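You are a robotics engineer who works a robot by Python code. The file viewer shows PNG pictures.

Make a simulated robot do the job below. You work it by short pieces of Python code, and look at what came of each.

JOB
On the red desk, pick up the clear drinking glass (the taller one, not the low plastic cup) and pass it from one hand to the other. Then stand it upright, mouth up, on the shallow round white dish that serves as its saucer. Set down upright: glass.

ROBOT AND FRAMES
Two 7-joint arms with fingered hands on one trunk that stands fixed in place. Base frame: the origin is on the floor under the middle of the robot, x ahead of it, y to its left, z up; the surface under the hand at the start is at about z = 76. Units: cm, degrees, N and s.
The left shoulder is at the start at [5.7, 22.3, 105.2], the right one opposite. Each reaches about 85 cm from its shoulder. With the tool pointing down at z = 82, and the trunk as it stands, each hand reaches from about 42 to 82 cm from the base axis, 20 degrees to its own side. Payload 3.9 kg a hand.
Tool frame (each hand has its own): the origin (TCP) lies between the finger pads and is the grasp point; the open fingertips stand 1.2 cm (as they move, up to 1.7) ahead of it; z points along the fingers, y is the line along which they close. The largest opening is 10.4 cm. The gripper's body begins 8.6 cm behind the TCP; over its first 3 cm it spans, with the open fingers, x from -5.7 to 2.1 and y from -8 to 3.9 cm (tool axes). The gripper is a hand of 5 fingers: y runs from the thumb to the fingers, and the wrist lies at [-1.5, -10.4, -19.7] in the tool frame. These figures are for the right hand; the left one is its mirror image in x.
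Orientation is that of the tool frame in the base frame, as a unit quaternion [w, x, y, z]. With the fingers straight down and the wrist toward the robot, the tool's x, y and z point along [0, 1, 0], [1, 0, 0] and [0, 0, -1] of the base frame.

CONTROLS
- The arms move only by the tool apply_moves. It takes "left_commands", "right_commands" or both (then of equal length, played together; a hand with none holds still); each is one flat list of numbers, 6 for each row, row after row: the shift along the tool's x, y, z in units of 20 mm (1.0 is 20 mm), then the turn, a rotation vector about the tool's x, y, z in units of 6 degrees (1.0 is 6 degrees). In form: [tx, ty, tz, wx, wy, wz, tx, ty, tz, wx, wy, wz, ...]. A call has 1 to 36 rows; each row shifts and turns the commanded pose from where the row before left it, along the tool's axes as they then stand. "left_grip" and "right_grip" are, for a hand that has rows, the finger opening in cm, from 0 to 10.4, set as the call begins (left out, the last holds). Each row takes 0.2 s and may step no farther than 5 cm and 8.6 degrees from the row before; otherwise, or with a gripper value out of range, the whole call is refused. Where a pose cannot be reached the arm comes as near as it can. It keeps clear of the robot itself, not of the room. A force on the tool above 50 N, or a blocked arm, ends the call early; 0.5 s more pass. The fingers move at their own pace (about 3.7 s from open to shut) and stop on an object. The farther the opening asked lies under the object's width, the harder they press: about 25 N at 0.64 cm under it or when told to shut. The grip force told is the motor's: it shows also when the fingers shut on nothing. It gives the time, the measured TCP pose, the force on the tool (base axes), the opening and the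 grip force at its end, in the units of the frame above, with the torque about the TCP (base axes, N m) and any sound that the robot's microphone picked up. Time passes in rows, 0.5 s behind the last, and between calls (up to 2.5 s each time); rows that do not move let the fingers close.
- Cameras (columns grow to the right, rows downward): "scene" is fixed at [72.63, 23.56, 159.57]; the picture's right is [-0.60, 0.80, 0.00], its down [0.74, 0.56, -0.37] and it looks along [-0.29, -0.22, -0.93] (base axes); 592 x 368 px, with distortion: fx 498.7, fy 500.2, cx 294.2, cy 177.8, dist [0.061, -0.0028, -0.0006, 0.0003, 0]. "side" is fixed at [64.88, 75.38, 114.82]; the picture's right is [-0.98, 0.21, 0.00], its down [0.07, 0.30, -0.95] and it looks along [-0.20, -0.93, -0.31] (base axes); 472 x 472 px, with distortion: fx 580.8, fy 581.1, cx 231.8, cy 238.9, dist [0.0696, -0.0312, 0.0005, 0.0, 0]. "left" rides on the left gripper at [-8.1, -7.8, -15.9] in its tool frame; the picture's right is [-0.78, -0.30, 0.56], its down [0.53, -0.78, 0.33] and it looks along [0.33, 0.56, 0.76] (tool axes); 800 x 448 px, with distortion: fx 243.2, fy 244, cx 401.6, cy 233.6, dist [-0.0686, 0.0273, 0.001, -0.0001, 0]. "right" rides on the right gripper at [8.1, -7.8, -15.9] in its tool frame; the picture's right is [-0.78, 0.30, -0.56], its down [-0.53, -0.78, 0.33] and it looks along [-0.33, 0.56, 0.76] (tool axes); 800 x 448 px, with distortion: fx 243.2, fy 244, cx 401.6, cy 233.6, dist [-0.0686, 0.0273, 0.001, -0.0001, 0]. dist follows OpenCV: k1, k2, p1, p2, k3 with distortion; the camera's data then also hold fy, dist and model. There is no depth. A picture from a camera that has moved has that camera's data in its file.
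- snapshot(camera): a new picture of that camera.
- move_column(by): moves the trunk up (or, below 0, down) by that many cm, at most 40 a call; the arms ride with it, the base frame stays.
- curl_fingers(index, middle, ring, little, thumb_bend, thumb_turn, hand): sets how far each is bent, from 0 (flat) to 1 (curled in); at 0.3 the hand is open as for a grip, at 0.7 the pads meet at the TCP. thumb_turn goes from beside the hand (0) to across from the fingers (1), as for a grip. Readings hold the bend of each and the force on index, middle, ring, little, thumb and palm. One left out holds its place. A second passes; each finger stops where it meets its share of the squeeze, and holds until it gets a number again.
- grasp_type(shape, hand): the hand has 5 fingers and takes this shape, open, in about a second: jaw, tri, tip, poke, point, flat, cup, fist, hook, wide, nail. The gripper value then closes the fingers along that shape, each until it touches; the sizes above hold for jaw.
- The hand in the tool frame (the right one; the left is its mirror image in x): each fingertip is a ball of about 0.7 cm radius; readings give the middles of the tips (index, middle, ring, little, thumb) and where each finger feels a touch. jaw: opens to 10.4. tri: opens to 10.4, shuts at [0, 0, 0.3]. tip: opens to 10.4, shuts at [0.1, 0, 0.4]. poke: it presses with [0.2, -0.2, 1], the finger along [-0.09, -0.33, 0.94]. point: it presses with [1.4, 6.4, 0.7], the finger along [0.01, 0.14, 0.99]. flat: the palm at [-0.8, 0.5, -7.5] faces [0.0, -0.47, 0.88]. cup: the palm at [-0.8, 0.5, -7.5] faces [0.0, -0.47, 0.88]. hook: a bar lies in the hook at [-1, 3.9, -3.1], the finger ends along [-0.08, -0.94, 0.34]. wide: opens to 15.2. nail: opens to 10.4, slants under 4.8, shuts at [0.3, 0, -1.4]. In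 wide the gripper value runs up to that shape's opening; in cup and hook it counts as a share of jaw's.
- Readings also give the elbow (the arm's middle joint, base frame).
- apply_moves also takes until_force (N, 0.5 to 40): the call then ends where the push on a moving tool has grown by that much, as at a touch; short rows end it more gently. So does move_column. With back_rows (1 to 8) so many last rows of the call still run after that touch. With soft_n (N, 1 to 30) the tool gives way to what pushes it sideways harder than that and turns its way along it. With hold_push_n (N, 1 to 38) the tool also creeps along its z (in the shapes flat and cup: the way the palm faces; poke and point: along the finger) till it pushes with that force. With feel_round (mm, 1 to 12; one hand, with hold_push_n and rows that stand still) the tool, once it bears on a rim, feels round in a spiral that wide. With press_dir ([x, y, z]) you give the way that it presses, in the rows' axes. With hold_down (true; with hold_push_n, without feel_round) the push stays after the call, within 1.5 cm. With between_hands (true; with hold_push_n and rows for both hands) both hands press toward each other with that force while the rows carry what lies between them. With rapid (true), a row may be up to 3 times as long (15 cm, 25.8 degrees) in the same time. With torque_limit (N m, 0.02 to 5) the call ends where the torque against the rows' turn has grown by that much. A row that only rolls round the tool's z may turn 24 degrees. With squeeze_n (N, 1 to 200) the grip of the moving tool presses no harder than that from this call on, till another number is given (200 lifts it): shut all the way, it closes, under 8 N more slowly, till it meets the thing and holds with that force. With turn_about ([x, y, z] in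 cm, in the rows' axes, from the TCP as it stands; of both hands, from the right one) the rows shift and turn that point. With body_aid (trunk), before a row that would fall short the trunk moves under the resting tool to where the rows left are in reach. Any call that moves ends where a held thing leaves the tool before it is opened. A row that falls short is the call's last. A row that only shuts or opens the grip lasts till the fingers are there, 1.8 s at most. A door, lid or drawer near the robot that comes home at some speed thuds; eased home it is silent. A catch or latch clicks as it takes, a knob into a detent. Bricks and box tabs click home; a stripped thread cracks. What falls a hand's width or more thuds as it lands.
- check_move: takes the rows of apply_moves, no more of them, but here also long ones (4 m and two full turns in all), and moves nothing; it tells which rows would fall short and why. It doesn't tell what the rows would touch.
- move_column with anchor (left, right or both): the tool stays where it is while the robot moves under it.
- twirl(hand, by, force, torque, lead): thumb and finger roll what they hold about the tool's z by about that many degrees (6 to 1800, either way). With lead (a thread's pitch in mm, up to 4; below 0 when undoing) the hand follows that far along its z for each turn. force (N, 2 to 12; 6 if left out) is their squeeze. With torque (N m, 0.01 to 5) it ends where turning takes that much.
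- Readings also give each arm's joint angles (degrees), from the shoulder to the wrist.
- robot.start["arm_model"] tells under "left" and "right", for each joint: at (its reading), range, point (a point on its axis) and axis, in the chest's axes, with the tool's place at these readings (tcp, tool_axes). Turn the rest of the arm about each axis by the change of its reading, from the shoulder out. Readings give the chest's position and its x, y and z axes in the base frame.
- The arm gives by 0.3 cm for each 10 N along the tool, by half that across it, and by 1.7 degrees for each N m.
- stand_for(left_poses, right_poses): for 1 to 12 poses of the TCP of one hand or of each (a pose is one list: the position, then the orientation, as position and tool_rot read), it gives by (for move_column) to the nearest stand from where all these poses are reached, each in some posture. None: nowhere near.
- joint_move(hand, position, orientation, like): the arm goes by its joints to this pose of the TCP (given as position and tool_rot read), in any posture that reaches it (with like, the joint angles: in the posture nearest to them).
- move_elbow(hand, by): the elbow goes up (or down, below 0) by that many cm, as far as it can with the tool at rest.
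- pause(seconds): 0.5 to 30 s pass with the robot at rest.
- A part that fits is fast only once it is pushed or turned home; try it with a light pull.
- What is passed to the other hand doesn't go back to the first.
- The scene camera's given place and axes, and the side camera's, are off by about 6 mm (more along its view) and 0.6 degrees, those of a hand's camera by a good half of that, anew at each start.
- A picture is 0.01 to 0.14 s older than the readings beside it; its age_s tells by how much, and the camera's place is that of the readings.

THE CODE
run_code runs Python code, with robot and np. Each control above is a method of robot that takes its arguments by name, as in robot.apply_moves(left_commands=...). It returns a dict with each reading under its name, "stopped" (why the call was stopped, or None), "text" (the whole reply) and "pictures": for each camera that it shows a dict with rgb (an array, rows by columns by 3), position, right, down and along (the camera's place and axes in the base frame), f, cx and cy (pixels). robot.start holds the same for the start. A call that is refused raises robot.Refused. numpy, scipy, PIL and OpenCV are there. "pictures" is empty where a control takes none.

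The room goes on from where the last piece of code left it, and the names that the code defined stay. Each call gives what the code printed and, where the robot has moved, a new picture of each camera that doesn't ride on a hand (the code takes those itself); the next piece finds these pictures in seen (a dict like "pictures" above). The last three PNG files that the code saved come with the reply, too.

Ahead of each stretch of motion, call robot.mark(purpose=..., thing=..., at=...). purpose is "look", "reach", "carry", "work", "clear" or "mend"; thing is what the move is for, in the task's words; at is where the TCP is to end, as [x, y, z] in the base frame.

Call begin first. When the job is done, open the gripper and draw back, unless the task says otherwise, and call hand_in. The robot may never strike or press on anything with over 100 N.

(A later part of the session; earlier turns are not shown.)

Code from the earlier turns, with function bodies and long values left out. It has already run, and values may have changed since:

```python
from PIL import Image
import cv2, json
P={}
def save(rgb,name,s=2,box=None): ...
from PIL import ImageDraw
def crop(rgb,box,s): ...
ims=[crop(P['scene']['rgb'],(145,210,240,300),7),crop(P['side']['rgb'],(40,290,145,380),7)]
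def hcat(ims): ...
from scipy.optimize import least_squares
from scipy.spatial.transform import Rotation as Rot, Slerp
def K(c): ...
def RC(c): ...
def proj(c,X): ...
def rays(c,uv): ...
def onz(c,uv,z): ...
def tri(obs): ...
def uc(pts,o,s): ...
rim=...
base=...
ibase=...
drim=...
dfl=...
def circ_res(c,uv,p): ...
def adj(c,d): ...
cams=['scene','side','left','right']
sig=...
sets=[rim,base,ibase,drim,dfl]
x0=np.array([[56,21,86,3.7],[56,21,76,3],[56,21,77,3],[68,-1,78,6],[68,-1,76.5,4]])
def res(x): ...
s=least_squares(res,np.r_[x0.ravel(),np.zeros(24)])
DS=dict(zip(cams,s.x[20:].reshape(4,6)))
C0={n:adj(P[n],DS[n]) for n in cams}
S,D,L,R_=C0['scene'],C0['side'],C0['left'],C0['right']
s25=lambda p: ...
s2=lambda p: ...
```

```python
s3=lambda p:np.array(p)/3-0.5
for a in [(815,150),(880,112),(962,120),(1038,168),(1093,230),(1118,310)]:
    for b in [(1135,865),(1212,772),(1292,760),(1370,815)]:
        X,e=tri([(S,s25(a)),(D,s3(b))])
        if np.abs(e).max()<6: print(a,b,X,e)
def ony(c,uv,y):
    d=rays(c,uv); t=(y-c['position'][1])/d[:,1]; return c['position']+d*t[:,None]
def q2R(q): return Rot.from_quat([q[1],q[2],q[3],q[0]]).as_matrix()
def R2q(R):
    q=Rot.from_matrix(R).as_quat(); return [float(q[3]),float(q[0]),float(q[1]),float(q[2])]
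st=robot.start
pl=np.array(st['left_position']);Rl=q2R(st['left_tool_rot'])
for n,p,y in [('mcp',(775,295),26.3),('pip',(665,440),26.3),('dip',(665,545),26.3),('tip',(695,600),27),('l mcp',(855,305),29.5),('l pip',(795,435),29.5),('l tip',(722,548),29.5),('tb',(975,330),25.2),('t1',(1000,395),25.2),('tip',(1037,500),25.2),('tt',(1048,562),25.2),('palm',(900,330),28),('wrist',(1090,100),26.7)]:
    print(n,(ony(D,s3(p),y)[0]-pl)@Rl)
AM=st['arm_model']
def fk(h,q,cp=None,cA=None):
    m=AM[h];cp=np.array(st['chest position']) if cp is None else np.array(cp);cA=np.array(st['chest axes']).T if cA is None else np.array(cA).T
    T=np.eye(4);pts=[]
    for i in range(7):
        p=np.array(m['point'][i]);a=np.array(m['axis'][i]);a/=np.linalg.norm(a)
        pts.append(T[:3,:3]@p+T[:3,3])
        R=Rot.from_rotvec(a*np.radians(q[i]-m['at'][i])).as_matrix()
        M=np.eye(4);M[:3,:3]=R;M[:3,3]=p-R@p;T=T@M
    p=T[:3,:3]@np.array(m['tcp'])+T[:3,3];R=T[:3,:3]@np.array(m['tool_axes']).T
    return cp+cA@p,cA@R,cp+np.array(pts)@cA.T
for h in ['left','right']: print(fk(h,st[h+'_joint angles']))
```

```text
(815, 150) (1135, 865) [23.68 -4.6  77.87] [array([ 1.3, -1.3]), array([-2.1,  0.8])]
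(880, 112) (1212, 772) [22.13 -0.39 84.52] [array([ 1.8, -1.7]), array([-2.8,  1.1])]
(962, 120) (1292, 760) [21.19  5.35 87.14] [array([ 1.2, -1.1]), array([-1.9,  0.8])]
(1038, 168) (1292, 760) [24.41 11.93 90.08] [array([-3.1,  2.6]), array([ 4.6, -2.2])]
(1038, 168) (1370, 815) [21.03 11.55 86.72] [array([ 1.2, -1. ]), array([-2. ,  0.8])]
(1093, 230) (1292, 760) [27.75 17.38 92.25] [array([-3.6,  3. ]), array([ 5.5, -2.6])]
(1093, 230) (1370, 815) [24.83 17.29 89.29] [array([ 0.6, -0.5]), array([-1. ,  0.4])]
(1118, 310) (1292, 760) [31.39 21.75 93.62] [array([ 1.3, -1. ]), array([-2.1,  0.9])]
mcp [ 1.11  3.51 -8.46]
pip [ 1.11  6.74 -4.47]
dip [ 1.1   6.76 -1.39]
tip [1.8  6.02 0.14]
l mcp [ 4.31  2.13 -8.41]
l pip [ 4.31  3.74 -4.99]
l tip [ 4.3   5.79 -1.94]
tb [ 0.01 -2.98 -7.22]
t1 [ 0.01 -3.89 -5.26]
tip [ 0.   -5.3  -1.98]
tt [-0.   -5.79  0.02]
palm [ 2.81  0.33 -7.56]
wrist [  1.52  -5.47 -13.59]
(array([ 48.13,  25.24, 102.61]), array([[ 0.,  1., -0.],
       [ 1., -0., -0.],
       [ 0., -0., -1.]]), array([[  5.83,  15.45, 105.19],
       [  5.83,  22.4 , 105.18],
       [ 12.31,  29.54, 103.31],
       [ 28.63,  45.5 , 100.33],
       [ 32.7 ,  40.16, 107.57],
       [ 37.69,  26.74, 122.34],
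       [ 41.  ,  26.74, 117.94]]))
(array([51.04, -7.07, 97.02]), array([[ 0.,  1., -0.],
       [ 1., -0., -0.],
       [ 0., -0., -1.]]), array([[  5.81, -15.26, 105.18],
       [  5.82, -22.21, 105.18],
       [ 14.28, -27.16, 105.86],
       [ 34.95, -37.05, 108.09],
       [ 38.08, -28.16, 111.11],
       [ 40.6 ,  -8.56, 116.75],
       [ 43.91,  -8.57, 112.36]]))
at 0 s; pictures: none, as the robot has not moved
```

```python
pr=np.array(st['right_position']);Rr=q2R(st['right_tool_rot'])
for n,p,y in [('i mcp',(537,375),-6.0),('i pip',(513,470),-6.2),('i dip',(497,520),-6.3),('i tip',(483,550),-6.4),('m pip',(467,455),-8.1),('cam',(830,160),1.5),('j6',(805,85),-8.5),('ring',(700,215),-8.5),('thenar',(668,370),-7)]:
    print(n,(ony(D,s3(p),y)[0]-pr)@Rr)
def hand_spheres(h,w):
    d=(10.4-w)/2
    ch=[[((1.2,3.2,-8.3),1.05),((0.9,4.5-0.42*d,-3.8),.9),((0.75,5.3-0.75*d,-1.3),.8),((0.6,5.9-d,0.35),.7)],
        [((-1.1,3.5,-8.4),1.05),((-1.1,6.6-0.33*d,-4.4),.9),((-1.1,6.7-0.75*d,-1.4),.8),((-1.1,5.9-d,0.4),.7)],
        [((-3.0,3.0,-8.4),1.05),((-2.9,5.6-0.36*d,-4.3),.9),((-2.85,6.2-0.75*d,-1.6),.8),((-2.8,6-d,0.05),.7)],
        [((-4.8,2.1,-8.4),1.0),((-4.6,3.8-0.4*d,-5),.9),((-4.4,4.9-0.7*d,-3.2),.8),((-4.3,5.7-0.92*d,-1.9+0.2*d),.7)],
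        [((0,-2.6,-8.0),1.9),((0,-3.9+0.3*d,-5.3),1.15),((0,-5.3+0.7*d,-2),.9),((0,-5.9+d,0.25),.75)]]
    for x,y in [(0.9,2.8),(-1.5,2.8),(-4.2,1.8)]:
        ch.append([((x,y,-8.9),1.5),((x*0.8-0.3,-3,-11.5),2.3)])
    ch.append([((-1.5,-4.5,-12.3),3.0),((-1.5,-7.1,-15.3),3.5)])
    ch.append([((-1.5,-10.3,-19.6),6),((-1.5,-10.4,-19.7),6)])
    ch.append([((1.5,-7.5,-16),1.2),((7,-8.3,-16.8),1.2),((8.5,-8.5,-17),2.4)])
    o=[];lab=[]
    for k,c in enumerate(ch):
        for (a,ra),(b,rb) in zip(c[:-1],c[1:]):
            a=np.array(a);b=np.array(b);n=max(2,int(np.linalg.norm(a-b)/0.6)+1)
            for t in np.linspace(0,1,n): o.append(np.r_[a+(b-a)*t,ra+(rb-ra)*t]);lab.append(k)
    o=np.array(o)
    if h=='left': o[:,0]*=-1
    return o,np.array(lab)
NM=['idx','mid','ring','lit','thumb','palm','palm','palm','cuff','wrist','cam']
def place(h,w,p,R):
    o,l=hand_spheres(h,w);return np.c_[p+o[:,:3]@R.T,o[:,3]],l
def gap(A,B):
    (a,la),(b,lb)=A,B
    d=np.linalg.norm(a[:,None,:3]-b[None,:,:3],axis=2)-a[:,None,3]-b[None,:,3]
    i,j=np.unravel_index(d.argmin(),d.shape);return round(float(d[i,j]),2),NM[la[i]],NM[lb[j]]
def ori(h,az,tilt):
    # az: azimuth of tool y (thumb->fingers); tilt: 90 = straight down, 0 = level with index on top
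    a=np.radians(az);t=np.radians(tilt);y=np.array([np.cos(a),np.sin(a),0])
    u=np.array([-np.sin(a),np.cos(a),0])*(1 if h=='right' else -1)
    z=u*np.cos(t)+np.array([0,0,-np.sin(t)]);return np.c_[np.cross(y,z),y,z]
print(ori('right',0,90))
for tl in [90,75,60]:
  for tr,hr in [(25,4.7),(35,4.3),(35,5.7),(45,5.3)]:
    row=[]
    for rel in [-90,-60,-45,-30,0,30,45,60,90]:
        g=min(gap(place('left',wl,np.array([0,0,7.2]),ori('left',0,tl)),place('right',wr,np.array([0,0,hr]),ori('right',rel,tr))) for wl,wr in [(7,6.7),(9.5,6.7),(7,9.5)])
        row.append(f"{rel}:{g[0]} {g[1]}/{g[2]}")
    print(tl,tr,hr,' | '.join(row))
```

```text
i mcp [ 1.06  3.56 -8.13]
i pip [ 0.86  4.83 -3.73]
i dip [ 0.76  5.68 -1.37]
i tip [0.66 6.4  0.07]
m pip [-1.04  6.8  -4.21]
cam [  8.54  -8.18 -17.49]
j6 [ -1.46  -9.83 -20.7 ]
ring [ -1.46  -4.77 -15.  ]
thenar [ 0.05 -2.84 -8.04]
[[-0.  1.  0.]
 [ 1.  0.  0.]
 [ 0.  0. -1.]]
90 25 4.7 -90:0.58 thumb/thumb | -60:-1.27 thumb/thumb | -45:-1.26 thumb/thumb | -30:-0.51 thumb/thumb | 0:-0.5 idx/idx | 30:-1.13 idx/idx | 45:-1.32 idx/idx | 60:-1.24 mid/idx | 90:-1.29 ring/idx
90 35 4.3 -90:0.24 thumb/thumb | -60:-2.2 wrist/cam | -45:-1.96 wrist/cam | -30:-0.77 thumb/thumb | 0:-1.57 cam/cam | 30:-1.14 idx/idx | 45:-1.48 mid/idx | 60:-1.52 mid/idx | 90:-1.52 mid/palm
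90 35 5.7 -90:-0.05 wrist/cam | -60:-3.48 wrist/cam | -45:-3.18 wrist/cam | -30:-1.5 wrist/cam | 0:-2.93 cam/cam | 30:-1.59 idx/idx | 45:-1.16 mid/idx | 60:-1.57 mid/idx | 90:-1.58 mid/palm
90 45 5.3 -90:-0.17 thumb/palm | -60:-3.83 wrist/cam | -45:-4.92 wrist/cam | -30:-4.15 wrist/cam | 0:-2.94 cam/cam | 30:-1.58 idx/idx | 45:-1.18 ring/idx | 60:-1.32 mid/idx | 90:-2.07 mid/palm
75 25 4.7 -90:-1.76 wrist/cam | -60:-1.22 thumb/thumb | -45:-1.31 thumb/thumb | -30:-0.53 thumb/thumb | 0:-0.39 idx/idx | 30:-1.11 mid/idx | 45:-1.38 idx/idx | 60:-1.42 mid/idx | 90:-1.7 ring/idx
75 35 4.3 -90:-3.12 wrist/cam | -60:-2.14 wrist/cam | -45:-1.5 thumb/thumb | -30:-0.8 thumb/thumb | 0:-0.4 idx/idx | 30:-1.13 idx/idx | 45:-1.32 mid/idx | 60:-1.54 mid/idx | 90:-1.77 mid/palm
75 35 5.7 -90:-4.33 wrist/cam | -60:-3.12 wrist/cam | -45:-1.4 thumb/thumb | -30:-1.32 thumb/thumb | 0:-1.21 idx/idx | 30:-1.26 idx/idx | 45:-1.37 idx/idx | 60:-1.22 mid/idx | 90:-1.74 mid/palm
75 45 5.3 -90:-3.1 wrist/cam | -60:-5.05 wrist/cam | -45:-3.06 wrist/cam | -30:-1.42 thumb/thumb | 0:-1.48 cam/cam | 30:-1.31 idx/idx | 45:-1.44 idx/idx | 60:-1.27 mid/mid | 90:-2.14 mid/palm
60 25 4.7 -90:-3.53 wrist/cam | -60:-1.22 thumb/thumb | -45:-1.34 thumb/thumb | -30:-0.55 thumb/thumb | 0:-0.27 idx/idx | 30:-1.35 mid/idx | 45:-1.38 mid/idx | 60:-1.59 mid/idx | 90:-1.46 ring/idx
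60 35 4.3 -90:-4.64 wrist/cam | -60:-1.6 thumb/thumb | -45:-1.53 thumb/thumb | -30:-0.8 thumb/thumb | 0:-0.3 idx/idx | 30:-1.26 mid/idx | 45:-1.44 mid/idx | 60:-1.39 mid/idx | 90:-1.98 mid/palm
60 35 5.7 -90:-5.34 wrist/cam | -60:-1.49 thumb/thumb | -45:-1.34 thumb/thumb | -30:-1.31 thumb/thumb | 0:-1.18 idx/idx | 30:-1.27 mid/idx | 45:-1.48 idx/idx | 60:-1.32 ring/mid | 90:-1.82 mid/idx
60 45 5.3 -90:-4.92 wrist/wrist | -60:-2.04 cam/cam | -45:-1.46 thumb/thumb | -30:-1.32 thumb/thumb | 0:-1.17 idx/idx | 30:-1.45 idx/idx | 45:-1.54 idx/idx | 60:-1.57 ring/mid | 90:-1.63 ring/mid
at 0 s; pictures: none, as the robot has not moved
```

```python
from functools import lru_cache
_hs=hand_spheres
hand_spheres=lru_cache(None)(_hs)
from scipy.optimize import differential_evolution
from scipy.spatial.distance import cdist
def gap(A,B):
    (a,la),(b,lb)=A,B
    d=cdist(a[:,:3],b[:,:3])-a[:,None,3]-b[None,:,3]
    i,j=np.unravel_index(d.argmin(),d.shape);return round(float(d[i,j]),3),NM[la[i]],NM[lb[j]]
H=8.45
def grip(h,az,tilt,z,back):
    R=ori(h,az,tilt);u=ori(h,az,0)[:,2];return np.array([0,0,z])-back*u,R
def ev(x,lowlim,verbose=False,depth=1.3):
    tl,tr,rel,bl,br,dh=x
    p,R=grip('left',0,tl,0,bl);tips=np.array([[-.6,4.2,.35],[1.1,4.2,.4],[0,-4.2,.25]])@R.T
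    zl=H-depth-tips[:,2].max()
    a,_=place('right',6.7,*grip('right',rel,tr,0,br));zr=lowlim-(a[:,2]-a[:,3]).min()+dh
    g=min(gap(place('left',wl,*grip('left',0,tl,zl,bl)),place('right',wr,*grip('right',rel,tr,zr,br))) for wl,wr in [(7,6.7),(8.8,6.7),(7,8.8)])
    if verbose: print(np.array(x),'zl',round(zl,2),'zr',round(zr,2),g)
    return -g[0]
for low in [0.5,2.3]:
  for rb in [(-30,20),(-125,-70),(70,180)]:
    r=differential_evolution(ev,[(30,105),(5,50),rb,(0,0.4),(0,0.4),(0,0.5)],args=(low,),maxiter=25,popsize=8,seed=0,polish=False)
    print(low,end=' ');ev(r.x,low,True)
```

```text
0.5 [73.61 40.96 -9.71  0.39  0.4   0.01] zl 7.32 zr 3.45 (1.047, 'idx', 'idx')
0.5 [ 78.69   7.73 -96.72   0.35   0.39   0.05] zl 7.38 zr 5.41 (1.587, 'thumb', 'idx')
0.5 [104.5    8.6  103.93   0.32   0.39   0.  ] zl 7.26 zr 5.23 (0.301, 'idx', 'thumb')
2.3 [71.44 42.91 -8.92  0.37  0.4   0.01] zl 7.29 zr 5.12 (-0.143, 'thumb', 'thumb')
2.3 [ 82.72   5.97 -97.33   0.14   0.39   0.15] zl 7.4 zr 7.9 (1.557, 'thumb', 'thumb')
2.3 [104.78   8.07 104.83   0.16   0.39   0.  ] zl 7.26 zr 7.06 (-0.227, 'idx', 'thumb')
at 0 s; pictures: none, as the robot has not moved
```

```python
def rotc(c,piv,dy):
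    # turn a chain rigidly about its pivot (y,z) so that the tip moves by dy
    t=np.array(c[-1][0][1:])-piv;Ln=np.linalg.norm(t);a=np.arcsin((t[0]+dy)/Ln)-np.arcsin(t[0]/Ln)
    M=np.array([[np.cos(a),np.sin(a)],[-np.sin(a),np.cos(a)]])
    return [((p[0],*(piv+M@(np.array(p[1:])-piv))),r) for p,r in c]
@lru_cache(None)
def hand_spheres(h,w):
    d=(10.4-w)/2
    ch=[[((1.2,3.2,-8.3),1.05),((0.9,4.45,-3.7),.9),((0.75,5.25,-1.25),.78),((0.63,5.85,0.36),.7)],
        [((-1.1,3.4,-8.4),1.05),((-1.1,6.55,-4.3),.9),((-1.1,6.6,-1.3),.78),((-1.08,5.9,0.4),.7)],
        [((-3.0,3.0,-8.4),1.05),((-2.9,5.6,-4.3),.9),((-2.85,6.2,-1.6),.78),((-2.76,5.96,0.09),.7)],
        [((-4.8,2.1,-8.4),1.0),((-4.6,3.8,-5),.9),((-4.4,4.9,-3.2),.78),((-4.28,5.68,-1.9),.7)],
        [((0,-2.8,-8.0),1.9),((0,-3.95,-5.2),1.15),((0,-5.35,-1.85),.9),((0,-5.9,0.25),.75)]]
    ch=[rotc(c,np.array(c[0][0][1:]),-d*k) for c,k in zip(ch[:4],[1,1,1,.92])]+[rotc(ch[4],np.array([-3.2,-8.3]),d)]
    for x,y in [(0.9,2.6),(-1.5,2.6),(-4.2,1.6)]:
        ch.append([((x,y,-8.9),1.5),((x*0.8-0.3,-3,-11.5),2.3)])
    ch.append([((-1.5,-4.5,-12.3),3.0),((-1.5,-7.1,-15.3),3.5)])
    ch.append([((-1.5,-10.3,-19.6),6),((-1.5,-10.4,-19.7),6)])
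    ch.append([((1.5,-7.5,-16),1.2),((7,-8.3,-16.8),1.2),((8.5,-8.5,-17.2),2.4)])
    o=[];lab=[]
    for k,c in enumerate(ch):
        for (a,ra),(b,rb) in zip(c[:-1],c[1:]):
            a=np.array(a);b=np.array(b);n=max(2,int(np.linalg.norm(a-b)/0.6)+1)
            for t in np.linspace(0,1,n): o.append(np.r_[a+(b-a)*t,ra+(rb-ra)*t]);lab.append(k)
    o=np.array(o)
    if h=='left': o[:,0]*=-1
    return o,np.array(lab)
def overlay(c,box,s,hands=(),circles=(),rgb=None):
    im=crop(c['rgb'] if rgb is None else rgb,box,s);d=ImageDraw.Draw(im)
    tp=lambda X:(proj(c,X)+0.5-np.array(box[:2]))*s
    for (a,l) in hands:
        for q,k in zip(a,l):
            if k>4: continue
            v=q[:3]-c['position'];v/=np.linalg.norm(v);e1=np.cross(v,[0,0,1]);e1/=np.linalg.norm(e1);e2=np.cross(v,e1)
            t=np.linspace(0,2*np.pi,20)[:,None];u=tp(q[:3]+q[3]*(np.cos(t)*e1+np.sin(t)*e2))
            d.line([tuple(x) for x in u],fill=['red','cyan','yellow','magenta','white'][k])
    for (x,y,z,r) in circles:
        t=np.linspace(0,2*np.pi,48);u=tp(np.c_[x+r*np.cos(t),y+r*np.sin(t),np.full(48,z)])
        for p in u:d.ellipse([p[0]-1.5,p[1]-1.5,p[0]+1.5,p[1]+1.5],fill='lime')
    return im
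HL=place('left',10.4,pl,Rl);HR=place('right',10.4,pr,Rr)
overlay(D,(135,70,375,220),6,[HL,HR]).save('a.png')
hcat([overlay(L,(290,170,450,390),4.5,[HL]),overlay(R_,(350,170,510,390),4.5,[HR])]).save('b.png')
hcat([overlay(S,(370,160,510,280),5,[HL]),overlay(S,(135,30,255,150),5,[HR])]).save('c.png')
```

```text
at 0 s; pictures: a.png, b.png, c.png
```

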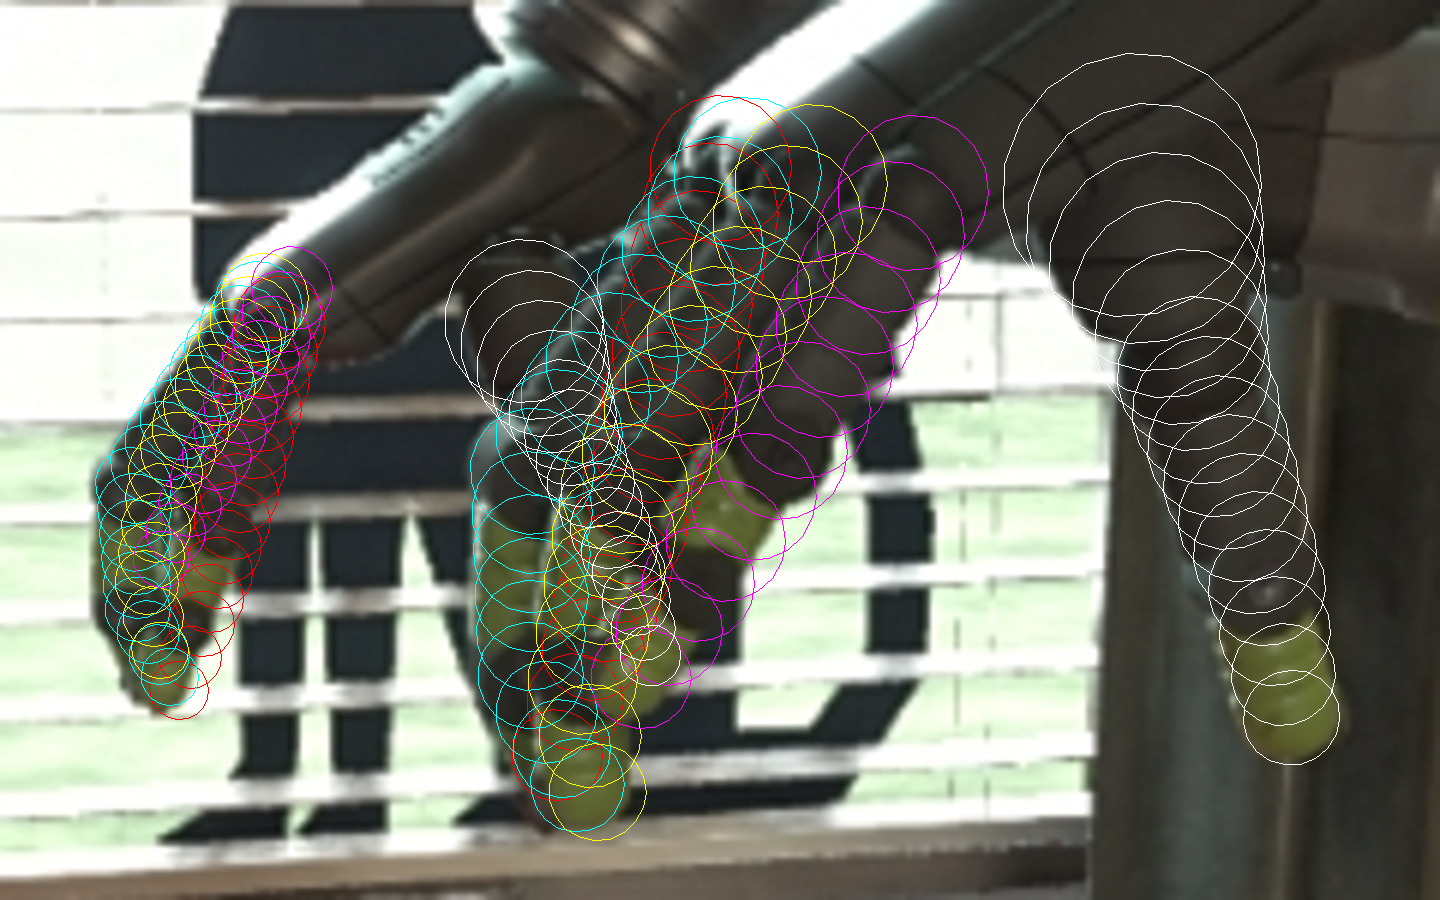

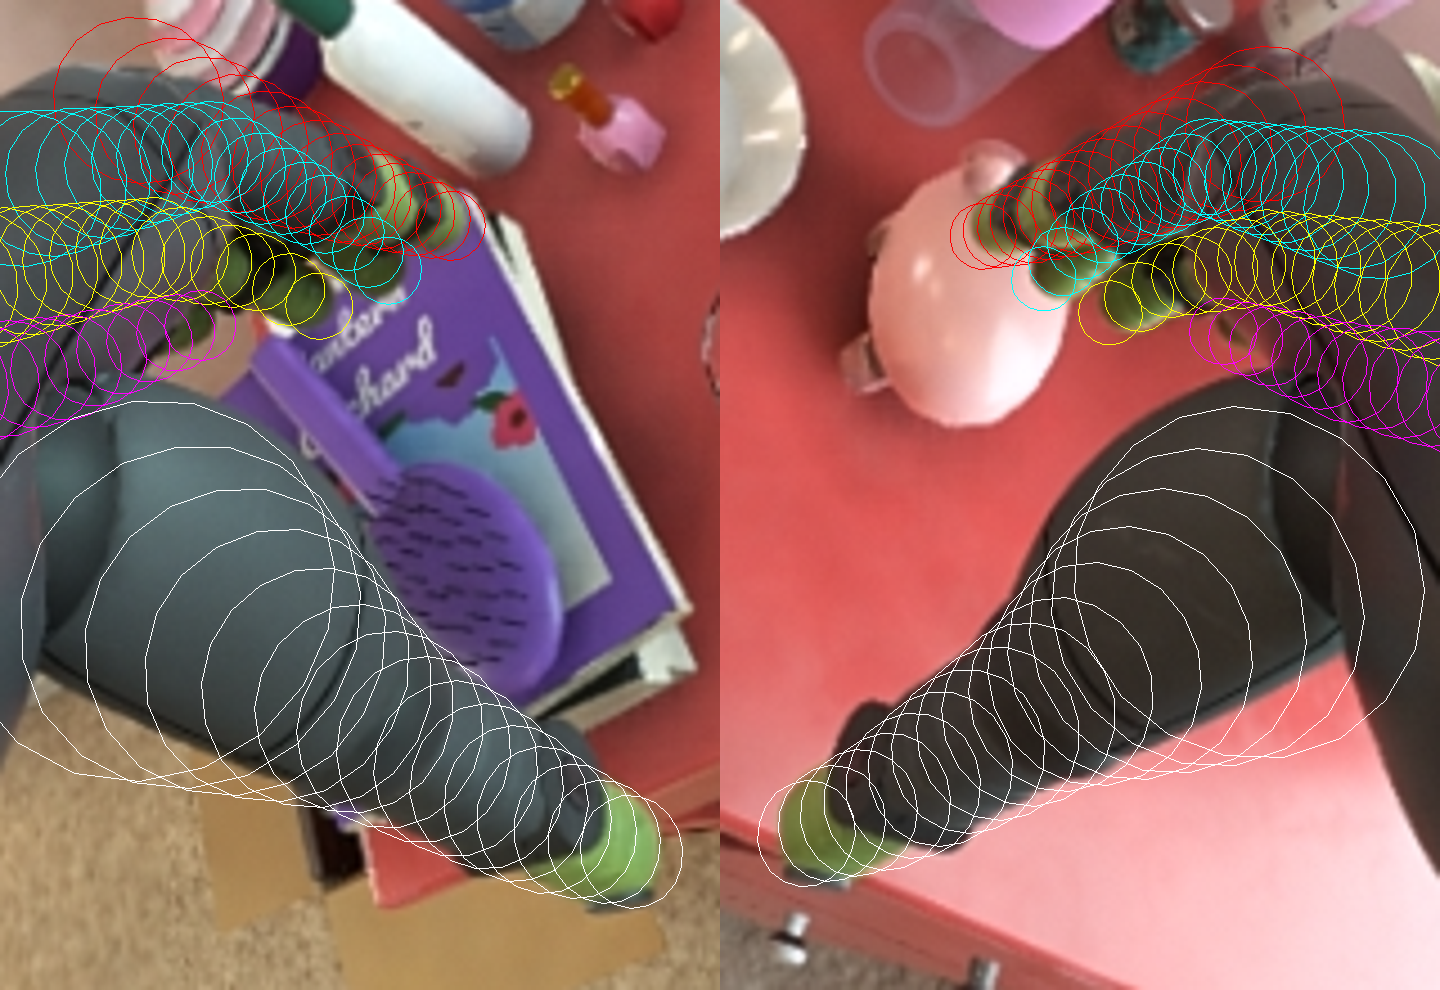

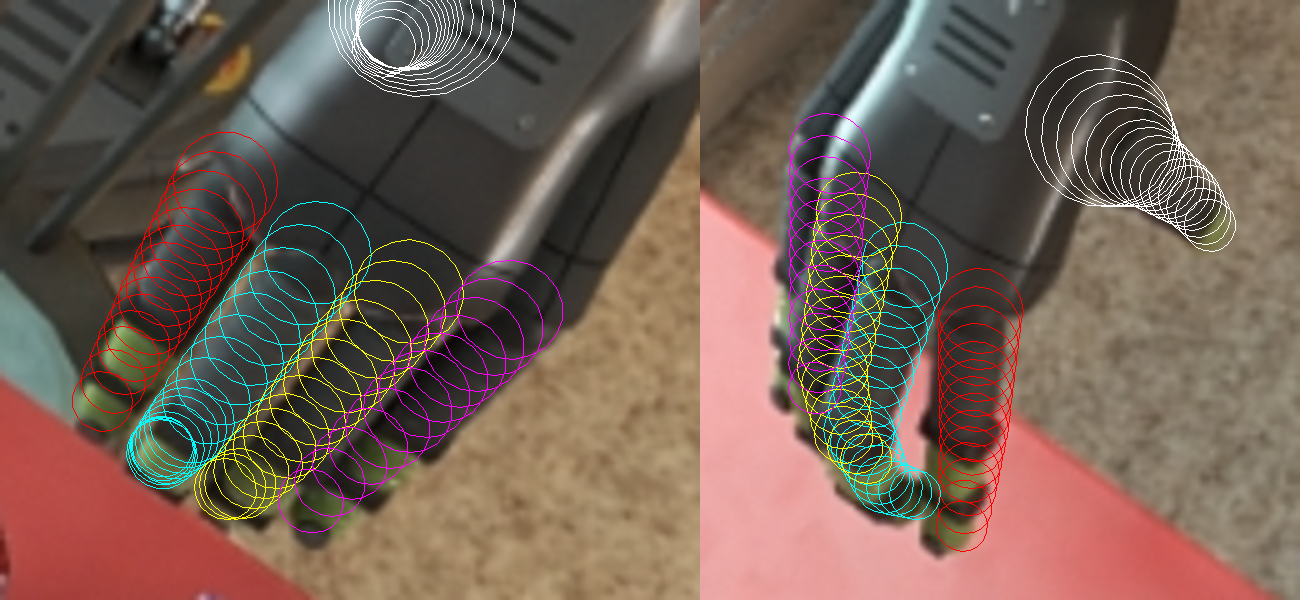

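```python
TL=pl+np.array([[-.63,5.85,.36],[1.08,5.9,.4],[2.76,5.96,.09],[4.28,5.68,-1.9],[-.05,-5.9,.25]])@Rl.T
TR=pr+np.array([[.63,5.85,.36],[-1.08,5.9,.4],[-2.76,5.96,.09],[-4.28,5.68,-1.9],[.05,-5.9,.25]])@Rr.T
KP={'left':(TL[[0,1,2,4]],uc([(437,215),(378,262),(297,298),(620,852)],(290,170),4.5)),
'right':(TR[[0,1,2,4]],uc([(280,222),(340,268),(413,305),(97,828)],(350,170),4.5)),
'side':(np.r_[TL[[4,2,3]],TR[[0]]],uc([(1297,712),(588,788),(630,690),(163,680)],(135,70),6)),
'scene':(np.r_[TL[[0,3]],TR[[0,4]]],np.r_[uc([(103,400),(320,505)],(370,160),5),uc([(252,528),(515,222)],(135,30),5)])}
def res2(x):
    ds=x[20:].reshape(4,6);r=list(res(x))
    for n,d in zip(cams,ds): r+=list((proj(adj(P[n],d),KP[n][0])-KP[n][1]).ravel()/1.2)
    return np.array(r)
s=least_squares(res2,s.x)
print(s.x[:20].reshape(5,4));print(s.x[20:].reshape(4,6));print(np.sqrt(np.diag(np.linalg.inv(s.jac.T@s.jac)))[:20].reshape(5,4)); print(s.fun[-32:]*1.2)
DS=dict(zip(cams,s.x[20:].reshape(4,6)));C0={n:adj(P[n],DS[n]) for n in cams};X0=s.x.copy()
def ik(h,q,p,R,**k):
    q=np.array(q,float);rg=np.array(AM[h]['range'])
    for it in range(30):
        p0,R0,_=fk(h,q,**k);e=np.r_[p-p0,20*Rot.from_matrix(R@R0.T).as_rotvec()]
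        if np.linalg.norm(e)<0.02:break
        J=np.zeros((6,7))
        for i in range(7):
            q2=q.copy();q2[i]+=.1;p1,R1,_=fk(h,q2,**k);J[:,i]=np.r_[p1-p0,20*Rot.from_matrix(R1@R0.T).as_rotvec()]/.1
        q=np.clip(q+J.T@np.linalg.solve(J@J.T+1e-4*np.eye(6),e),rg[:,0],rg[:,1])
    return q,np.linalg.norm(e)
def ease(n,a=0.25):
    t=(np.arange(n)+.5)/n;v=np.minimum(1,np.minimum(t,1-t)/a);return np.cumsum(v)/v.sum()
def bez(ps,t):
    ps=[np.array(p,float) for p in ps]
    while len(ps)>1: ps=[a+(b-a)*t for a,b in zip(ps[:-1],ps[1:])]
    return ps[0]
def path(ps,R0,R1,n,rfrac=1.0):
    sl=Slerp([0,1],Rot.from_matrix([R0,R1]));return [(bez(ps,t),sl(min(1,t/rfrac)).as_matrix()) for t in ease(n)]
def rows(p,R,poses):
    o=[]
    for p1,R1 in poses:
        o+=list(R.T@(p1-p)/2)+list(np.degrees(Rot.from_matrix(R.T@R1).as_rotvec())/6);p,R=p1,R1
    return [float(v) for v in o]
def glass_gap(A,g):
    a,l=A;r=np.linalg.norm(a[:,:2]-g[:2],axis=1);z=a[:,2]-g[2];zc=np.clip(z,0,H);Rr_=3.14+0.47*zc/H
    d=np.hypot(np.maximum(r-Rr_,0),z-zc)-a[:,3]
    return [(NM[k],round(float(d[l==k].min()),2),round(float(z[l==k][d[l==k].argmin()]),1)) for k in range(6)]
G=np.array([s.x[0],s.x[1],76.0])
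for w in [10.4,6.7]: print(w,glass_gap(place('left',w,*grip('left',92,40,3.75,0.4)),np.zeros(3)))
for t in [90,75,60,50]:
    print(t,glass_gap(place('right',7.0,*grip('right',0,t,7.3,0.2)),np.zeros(3)))
    for rel in [0,8,15]:
        print('   ',rel,[gap(place('left',wl,*grip('left',rel,40,3.75,0.4)),place('right',wr,*grip('right',0,t,7.3,0.2))) for wl,wr in [(6.7,7),(6.7,10.4),(9.,7)]])
a,l=place('left',6.7,*grip('left',92,40,3.75,0.4));print('low',(a[:,2]-a[:,3]).min())
```

```text
[[56.16 22.02 84.41  3.49]
 [56.16 22.02 76.1   3.09]
 [56.15 22.02 76.51  2.95]
 [68.15 -0.03 77.96  5.99]
 [68.16 -0.04 76.2   4.13]]
[[ 0.27  0.37  0.21 -0.17  0.34 -0.2 ]
 [ 0.13 -0.27  0.09 -0.4   0.13  0.2 ]
 [ 0.62  0.11  0.67 -0.08  0.15 -0.11]
 [-0.18 -0.01 -0.34 -0.15 -0.14  0.31]]
[[0.06 0.06 0.1  0.01]
 [0.06 0.06 0.18 0.05]
 [0.06 0.06 0.14 0.03]
 [0.09 0.07 0.14 0.02]
 [0.09 0.07 0.15 0.02]]
[ 0.55  1.17 -0.61  0.4   0.49 -0.78 -1.56  0.04 -1.74  0.29  0.22  0.39  0.49 -2.34  0.94  0.38 -0.06  0.65 -0.88  0.29  1.63  0.38 -0.11 -0.24
 -0.74  1.21 -0.58  0.51 -1.87 -0.07  0.87 -0.19]
10.4 [('idx', 0.76, 6.8), ('mid', 1.96, 2.7), ('ring', 2.39, 1.6), ('lit', 3.38, 1.7), ('thumb', 1.09, 6.0), ('palm', 2.41, 10.2)]
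6.7 [('idx', -0.4, 5.4), ('mid', 0.11, 2.5), ('ring', 0.56, 1.3), ('lit', 1.79, 1.3), ('thumb', -0.11, 4.3), ('palm', 2.41, 10.2)]
90 [('idx', -0.47, 8.3), ('mid', 0.18, 6.6), ('ring', 0.97, 6.8), ('lit', 1.77, 9.3), ('thumb', -0.33, 8.1), ('palm', 6.25, 16.2)]
    0 [(-1.612, 'cam', 'cam'), (-1.612, 'cam', 'cam'), (-1.612, 'cam', 'cam')]
    8 [(-1.15, 'cam', 'cam'), (-1.15, 'cam', 'cam'), (-1.15, 'cam', 'cam')]
    15 [(-0.272, 'cam', 'cam'), (-0.272, 'cam', 'cam'), (-0.272, 'cam', 'cam')]
75 [('idx', -0.51, 8.4), ('mid', 0.14, 6.3), ('ring', 0.88, 6.1), ('lit', 1.93, 8.1), ('thumb', -0.31, 8.1), ('palm', 6.18, 16.1)]
    0 [(-0.054, 'idx', 'idx'), (1.266, 'idx', 'idx'), (-0.122, 'idx', 'idx')]
    8 [(0.349, 'idx', 'idx'), (1.111, 'cam', 'cam'), (0.31, 'idx', 'idx')]
    15 [(0.179, 'thumb', 'thumb'), (0.732, 'cam', 'cam'), (0.21, 'thumb', 'thumb')]
60 [('idx', -0.51, 8.5), ('mid', 0.09, 6.1), ('ring', 0.71, 5.5), ('lit', 1.94, 6.2), ('thumb', -0.3, 8.6), ('palm', 5.59, 15.5)]
    0 [(0.032, 'idx', 'idx'), (1.347, 'idx', 'idx'), (-0.047, 'idx', 'idx')]
    8 [(0.443, 'idx', 'idx'), (1.399, 'thumb', 'thumb'), (0.382, 'idx', 'idx')]
    15 [(0.109, 'thumb', 'thumb'), (1.009, 'thumb', 'thumb'), (0.146, 'thumb', 'thumb')]
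50 [('idx', -0.5, 8.5), ('mid', 0.06, 6.1), ('ring', 0.58, 5.1), ('lit', 1.8, 5.5), ('thumb', -0.27, 8.5), ('palm', 5.13, 14.7)]
    0 [(0.135, 'idx', 'idx'), (1.418, 'idx', 'idx'), (0.053, 'idx', 'idx')]
    8 [(0.453, 'thumb', 'thumb'), (1.398, 'thumb', 'thumb'), (0.449, 'idx', 'idx')]
    15 [(0.09, 'thumb', 'thumb'), (1.004, 'thumb', 'thumb'), (0.13, 'thumb', 'thumb')]
low 0.5561074216602695
at 0 s; pictures: none, as the robot has not moved
```

```python
G=np.array([56.2,22.05,76.0]);DISH=np.array([68.22,-0.05,76.25])
TS,HS,BS=43,3.55,0.4
dp,RG=grip('left',90,TS,HS,BS);PG=G+dp
a,l=place('left',6.7,PG,RG);print('low',(a[:,2]-a[:,3]).min())
for rel in [6,8,10]:print(rel,[gap(place('left',wl,*grip('left',rel,TS,HS,BS)),place('right',wr,*grip('right',0,62,7.3,0.2))) for wl,wr in [(7,7.4),(7,10.4),(9.,7.4)]])
def book_gap(A):
    a,l=A;c=np.array([51.0,30.3]);e=np.array([21.3,2.0]);e/=np.linalg.norm(e);n=np.array([-e[1],e[0]])
    u=(a[:,:2]-c)@e;v=(a[:,:2]-c)@n
    d=np.linalg.norm(np.c_[np.maximum(-u-1.5,0),np.maximum(-v,0),np.maximum(a[:,2]-82.4,0)],axis=1)-a[:,3];return round(float(d.min()),2)
PRE=PG-6.5*RG[:,2]
ps=path([pl,PRE-8*RG[:,2]+[2,1,0],PRE],Rl,RG,20)
q=st['left_joint angles']
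for p,R in ps+path([PRE,PG],RG,RG,5):
    q,e=ik('left',q,p,R);A=place('left',10.4,p,R);pts=fk('left',q)[2]
    print(p,q.round(),round(e,2),'elb',pts[3].round(),'wr',pts[5].round(),min(x[1] for x in glass_gap(A,G)),book_gap(A),gap(A,HR)[0])
r=robot.check_move(left_commands=rows(pl,Rl,ps+path([PRE,PG],RG,RG,5)));print(r['text'])
```

```text
low 76.47517338455248
6 [(0.403, 'idx', 'idx'), (1.48, 'thumb', 'thumb'), (0.283, 'idx', 'idx')]
8 [(0.509, 'idx', 'idx'), (1.374, 'thumb', 'thumb'), (0.399, 'idx', 'idx')]
10 [(0.403, 'thumb', 'thumb'), (1.25, 'thumb', 'thumb'), (0.361, 'thumb', 'thumb')]
[ 48.31  25.17 102.28] [  83.   47.  -32.  117.   63. -115.   47.] 0.0 elb [ 29.  46. 100.] wr [ 38.  27. 122.] 16.79 19.27 11.577
[ 48.26  25.09 101.76] [  82.   47.  -32.  119.   62. -114.   49.] 0.01 elb [ 28.  46. 100.] wr [ 37.  26. 121.] 16.34 18.8 11.308
[ 48.2   24.95 100.92] [  80.   48.  -32.  121.   60. -114.   53.] 0.0 elb [28. 46. 99.] wr [ 37.  26. 120.] 15.61 17.99 10.894
[48.14 24.75 99.76] [  77.   48.  -32.  124.   57. -113.   58.] 0.0 elb [27. 46. 98.] wr [ 36.  26. 119.] 14.6 16.88 10.388
[48.08 24.52 98.32] [  73.   49.  -32.  127.   53. -112.   64.] 0.0 elb [27. 46. 97.] wr [ 35.  25. 117.] 13.34 15.47 9.866
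[48.07 24.26 96.79] [  70.   49.  -32.  130.   48. -112.   71.] 0.0 elb [26. 47. 96.] wr [ 34.  24. 115.] 12.0 13.94 9.451
[48.09 24.01 95.32] [  67.   49.  -33.  133.   43. -112.   78.] 0.0 elb [25. 46. 95.] wr [ 34.  24. 112.] 10.72 12.44 9.201
[48.16 23.78 93.92] [  64.   49.  -35.  135.   37. -112.   85.] 0.0 elb [25. 46. 93.] wr [ 33.  23. 111.] 9.51 10.97 9.105
[48.28 23.55 92.59] [  61.   48.  -37.  136.   31. -113.   92.] 0.0 elb [25. 46. 92.] wr [ 33.  22. 109.] 8.38 9.54 9.143
[48.44 23.34 91.33] [  59.   46.  -39.  137.   24. -115.   98.] 0.0 elb [25. 45. 91.] wr [ 33.  20. 107.] 7.34 8.13 9.298
[48.64 23.13 90.13] [  59.   46.  -44.  137.   20. -115.  106.] 0.4 elb [25. 45. 91.] wr [ 32.  19. 105.] 6.39 6.77 9.549
[48.89 22.94 89.  ] [  61.   46.  -51.  137.   17. -115.  116.] 0.91 elb [25. 45. 91.] wr [ 32.  18. 103.] 5.48 5.45 9.876
[49.18 22.75 87.94] [  65.   47.  -59.  136.   16. -115.  128.] 1.53 elb [26. 45. 92.] wr [ 33.  17. 102.] 4.67 4.19 10.262
[49.52 22.58 86.94] [  71.   47.  -70.  134.   18. -115.  141.] 2.07 elb [27. 45. 94.] wr [ 33.  16. 100.] 4.0 3.0 10.69
[49.9  22.42 86.01] [  81.   46.  -83.  132.   22. -115.  156.] 2.09 elb [29. 44. 98.] wr [34. 15. 99.] 3.49 1.97 11.149
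[50.28 22.28 85.23] [  91.   43.  -96.  130.   29. -115.  172.] 1.23 elb [ 31.  43. 101.] wr [34. 13. 98.] 3.19 1.34 11.578
[50.6  22.17 84.66] [  87.   42.  -94.  128.   27. -115.  172.] 2.81 elb [ 31.  43. 100.] wr [35. 13. 97.] 3.07 1.19 11.918
[50.84 22.1  84.28] [  84.   40.  -90.  126.   25. -115.  172.] 4.08 elb [31. 42. 98.] wr [35. 12. 97.] 3.04 1.31 12.163
[51.   22.06 84.06] [  81.   39.  -88.  125.   23. -115.  172.] 4.81 elb [31. 42. 97.] wr [35. 12. 97.] 3.06 1.43 12.311
[51.05 22.05 83.98] [  81.   39.  -87.  125.   23. -115.  172.] 5.04 elb [31. 42. 97.] wr [35. 12. 96.] 3.06 1.42 12.36
[51.55 22.05 83.52] [  80.   39.  -87.  124.   22. -115.  172.] 4.42 elb [31. 41. 96.] wr [36. 12. 96.] 2.79 1.17 12.745
[52.8  22.05 82.35] [  79.   38.  -87.  120.   20. -115.  172.] 2.9 elb [31. 41. 96.] wr [37. 12. 95.] 2.13 0.87 13.601
[54.05 22.05 81.18] [  77.   38.  -87.  117.   19. -115.  172.] 1.45 elb [31. 41. 95.] wr [39. 12. 94.] 1.52 0.83 13.296
[55.3  22.05 80.02] [  76.   37.  -87.  114.   17. -115.  172.] 0.05 elb [31. 41. 94.] wr [40. 12. 92.] 0.92 0.83 13.134
[55.8  22.05 79.55] [  76.   37.  -87.  112.   17. -114.  172.] 0.01 elb [31. 40. 94.] wr [40. 12. 92.] 0.69 0.88 13.11
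left hand would fall short: row 17, 18 (row 17: joint 6, 7 at its end (1 is at the shoulder); short by 0.6 cm and 4.0 degrees; another posture of the arm reaches the last pose; with body_aid the robot looks for a place from which the rows are in reach)
left fingertips at the last pose, as now bent (base frame): [[56.2, 27.8, 79.9], [55.2, 27.9, 78.6], [53.7, 28.0, 77.6], [51.3, 27.7, 77.8], [55.7, 16.1, 79.5]]
at 0 s; pictures: scene, side
```

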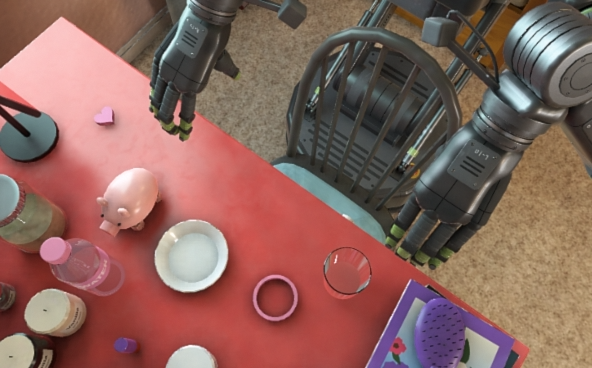

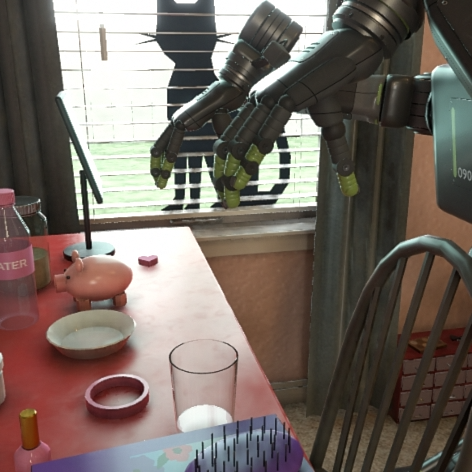

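```python
for az in [-25,-15,-5]:
    dp,RG=grip('right',az,TS,HS,BS);PG=G+dp;PRE=PG-6.5*RG[:,2]
    ps=path([pr,PRE-8*RG[:,2],PRE],Rr,RG,16)+path([PRE,PG],RG,RG,5)
    GH=np.array([57.5,15,82.5]);ps+=path([PG,PG+[0,0,6],GH+dp],RG,RG,8)
    q=st['right_joint angles'];print('az',az)
    for i,(p,R) in enumerate(ps):
        q,e=ik('right',q,p,R);A=place('right',10.4,p,R);pts=fk('right',q)[2]
        if i in(7,15,20,28):print(p,q.round(),round(e,2),'elb',pts[3].round(),'wr',pts[5].round(),min(x[1] for x in glass_gap(A,G)),book_gap(A),gap(A,HL))
    r=robot.check_move(right_commands=rows(pr,Rr,ps));print(r['text'])
    dl,RT=grip('left',az+8,62,7.3,0.2);PT=GH+dl
    ls=path([pl,PT-7*RT[:,2]],Rl,RT,10)+path([PT-7*RT[:,2],PT],RT,RT,5)+path([PT,DISH+dl+[0,0,6],DISH+dl],RT,RT,10)
    q=st['left_joint angles']
    for i,(p,R) in enumerate(ls):
        q,e=ik('left',q,p,R);pts=fk('left',q)[2]
        if i in(4,9,14,24):print('  L',p,q.round(),round(e,2),'elb',pts[3].round(),'wr',pts[5].round())
    r=robot.check_move(left_commands=rows(pl,Rl,ls));print(r['text'])
```

```text
az -25
[52.06  8.62 89.91] [  92.   13.  -79.  106. -139.   89.  -73.] 0.0 elb [ 38. -28. 101.] wr [ 39.   2. 107.] 11.21 20.84 (7.737, 'cam', 'cam')
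[54.02 17.38 83.98] [  80.    4.  -85.   97. -164.   78.  -44.] 0.02 elb [ 37. -22.  94.] wr [38.  8. 96.] 3.06 9.5 (7.254, 'cam', 'thumb')
[56.03 21.69 79.55] [  81.   -4.  -94.   82. -164.   69.  -38.] 0.02 elb [ 37. -18.  95.] wr [40. 12. 92.] 0.69 5.15 (5.102, 'cam', 'thumb')
[57.33 14.64 86.05] [  87.    8.  -89.   96. -157.   72.  -42.] 0.0 elb [ 38. -25.  98.] wr [41.  5. 98.] 2.3 12.75 (10.19, 'cam', 'thumb')
every row is in reach
right fingertips at the last pose, as now bent (base frame): [[62.9, 12.7, 86.5], [62.5, 11.6, 85.2], [61.9, 10.3, 84.2], [60.7, 8.2, 84.4], [52.1, 17.2, 86.1]]
  L [53.42 21.77 99.22] [  75.   43.  -28.  106.   67. -100.   38.] 0.0 elb [29. 44. 97.] wr [ 44.  29. 118.]
  L [58.52 18.33 95.98] [ 70.  36. -26.  90.  73. -88.  26.] 0.0 elb [30. 41. 94.] wr [ 52.  32. 113.]
  L [57.56 15.19 89.8 ] [ 62.  35. -28.  96.  68. -82.  28.] 0.01 elb [28. 41. 90.] wr [ 51.  28. 107.]
  L [68.28  0.14 83.55] [ 72.   9. -40.  60.  56. -67.  21.] 0.0 elb [35. 26. 92.] wr [ 61.  13. 100.]
every row is in reach
left fingertips at the last pose, as now bent (base frame): [[73.4, -2.3, 83.7], [73.9, -0.9, 82.8], [74.5, 0.7, 82.4], [74.9, 2.9, 83.3], [62.4, 1.7, 83.5]]
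az -15
[53.17  8.22 89.91] [  91.   15.  -77.  104. -136.   84.  -80.] 0.0 elb [ 38. -29. 101.] wr [ 41.   0. 107.] 11.23 21.6 (8.523, 'cam', 'cam')
[54.87 17.07 83.98] [  75.    8.  -79.   96. -161.   67.  -58.] 0.0 elb [ 36. -25.  92.] wr [41.  5. 96.] 3.06 10.73 (9.515, 'cam', 'thumb')
[56.1  21.66 79.55] [  76.    0.  -86.   83. -164.   60.  -52.] 0.04 elb [ 36. -20.  92.] wr [42.  9. 92.] 0.69 6.1 (6.751, 'cam', 'thumb')
[57.4  14.61 86.05] [  82.   12.  -82.   96. -155.   63.  -57.] 0.0 elb [ 37. -27.  96.] wr [43.  2. 98.] 3.17 13.67 (11.85, 'cam', 'idx')
every row is in reach
right fingertips at the last pose, as now bent (base frame): [[63.2, 13.6, 86.5], [63.0, 12.5, 85.2], [62.6, 11.1, 84.2], [61.8, 8.8, 84.4], [51.8, 16.2, 86.1]]
  L [53.12 21.83 99.22] [  75.   43.  -29.  109.   64. -101.   44.] 0.0 elb [29. 44. 96.] wr [ 43.  29. 118.]
  L [57.92 18.46 95.98] [ 68.  38. -26.  98.  67. -87.  39.] 0.0 elb [29. 42. 93.] wr [ 49.  30. 113.]
  L [57.52 15.2  89.8 ] [ 60.  36. -29. 102.  61. -81.  41.] 0.01 elb [28. 41. 89.] wr [ 48.  27. 107.]
  L [68.24  0.15 83.55] [ 70.  11. -41.  68.  47. -66.  37.] 0.0 elb [35. 27. 91.] wr [ 59.  12. 100.]
every row is in reach
left fingertips at the last pose, as now bent (base frame): [[73.7, -1.3, 83.7], [74.0, 0.2, 82.8], [74.3, 1.8, 82.4], [74.3, 4.1, 83.3], [62.2, 0.7, 83.5]]
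az -5
[54.33  8.01 89.91] [  90.   17.  -75.  101. -133.   79.  -88.] 0.0 elb [ 37. -30. 101.] wr [ 43.  -1. 107.] 11.16 22.24 (9.415, 'cam', 'cam')
[55.75 16.92 83.98] [  74.   10.  -75.   93. -153.   56.  -73.] 0.0 elb [ 35. -26.  92.] wr [44.  2. 96.] 3.06 11.88 (11.662, 'cam', 'thumb')
[56.17 21.65 79.55] [  71.    2.  -78.   82. -159.   51.  -71.] 0.01 elb [ 35. -22.  90.] wr [44.  7. 92.] 0.69 7.1 (8.49, 'cam', 'thumb')
[57.47 14.6  86.05] [  77.   14.  -73.   93. -148.   56.  -76.] 0.0 elb [ 36. -28.  93.] wr [46.  0. 98.] 4.03 14.64 (13.134, 'cam', 'idx')
every row is in reach
right fingertips at the last pose, as now bent (base frame): [[63.3, 14.6, 86.5], [63.3, 13.5, 85.2], [63.2, 12.1, 84.2], [62.8, 9.7, 84.4], [51.6, 15.1, 86.1]]
  L [52.82 21.84 99.22] [  74.   44.  -29.  111.   61. -102.   50.] 0.0 elb [29. 44. 96.] wr [ 42.  28. 118.]
  L [57.32 18.48 95.98] [ 66.  39. -27. 105.  60. -89.  52.] 0.0 elb [29. 42. 93.] wr [ 46.  29. 113.]
  L [57.49 15.2  89.8 ] [ 59.  37. -30. 107.  53. -83.  54.] 0.01 elb [27. 41. 89.] wr [ 47.  25. 107.]
  L [68.21  0.15 83.55] [ 69.  11. -44.  73.  38. -68.  52.] 0.0 elb [34. 27. 90.] wr [ 57.  10. 100.]
every row is in reach
left fingertips at the last pose, as now bent (base frame): [[73.9, -0.3, 83.7], [73.9, 1.2, 82.8], [73.9, 2.9, 82.4], [73.5, 5.1, 83.3], [62.2, -0.3, 83.5]]
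at 0 s; pictures: scene, side
```

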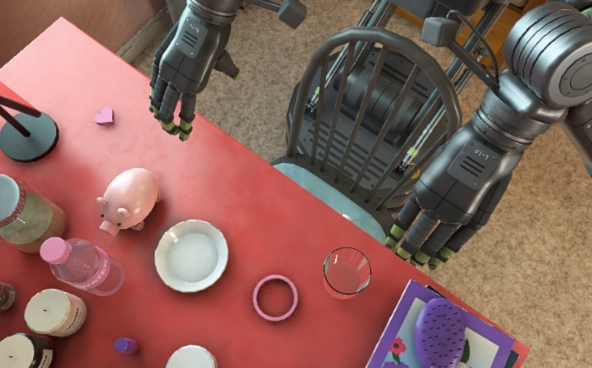

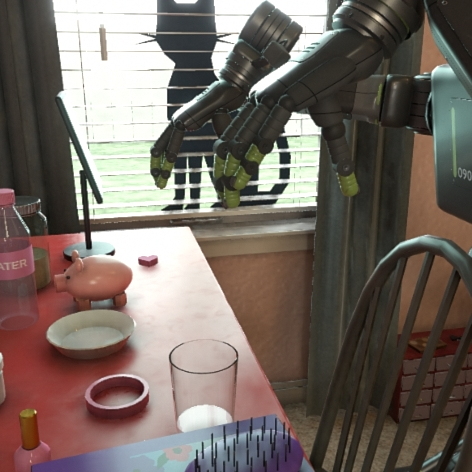

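```python
S,D,L,R_=C0['scene'],C0['side'],C0['left'],C0['right']
BR=tri([(S,s25((688,744))),(L,s2((988,394))),(D,s3((352,1178))),(R_,s2((475,297)))]);print(BR,onz(S,s25([(631,745),(745,742)]),BR[0][2]));BR=BR[0]
def br_gap(A):
    a,l=A;d=np.hypot(np.maximum(np.linalg.norm(a[:,:2]-BR[:2],axis=1)-3.8,0),np.maximum(a[:,2]-77.3,0))-a[:,3];return round(float(d.min()),2)
for az in [-10,-15,-20,-25]:
    dp,RG=grip('right',az,TS,HS,BS);print(az,[br_gap(place('right',w,G+dp,RG)) for w in (10.4,10.0)])
AZ=-20
dp,RG=grip('right',AZ,TS,HS,BS);PG=G+dp;PRE=PG-6.5*RG[:,2]
dl,RT=grip('left',AZ+8,62,7.3,0.2);GH=np.array([57.5,14,82.5]);PT=GH+dl
rr=[(PRE,RG),(PG,RG),(GH+dp,RG)]+[(GH+dp,RG)]*4
ll=[(pl,Rl),(pl,Rl),(PT-7*RT[:,2],RT)]+[(PT-k*RT[:,2],RT) for k in (4,2,1,0)]
print(robot.check_move(left_commands=rows(pl,Rl,ll),right_commands=rows(pr,Rr,rr))['text'])
```

```text
(array([65.17, 15.08, 76.99]), [array([0.3, 0.3]), array([-0.7,  0.5]), array([ 0.4, -0.6]), array([1.3, 0.7])]) [[67.44 12.11 76.99]
 [62.86 17.87 76.99]]
-10 [0.04, 0.17]
-15 [0.38, 0.5]
-20 [0.47, 0.6]
-25 [0.64, 0.8]
every row is in reach
left fingertips at the last pose, as now bent (base frame): [[62.9, 12.3, 90.0], [63.3, 13.7, 89.1], [63.7, 15.3, 88.6], [63.9, 17.5, 89.6], [51.6, 15.3, 89.8]]
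right fingertips at the last pose, as now bent (base frame): [[63.0, 12.1, 86.5], [62.8, 11.1, 85.2], [62.3, 9.7, 84.2], [61.3, 7.5, 84.4], [51.9, 15.7, 86.1]]
at 0 s; pictures: scene, side
```

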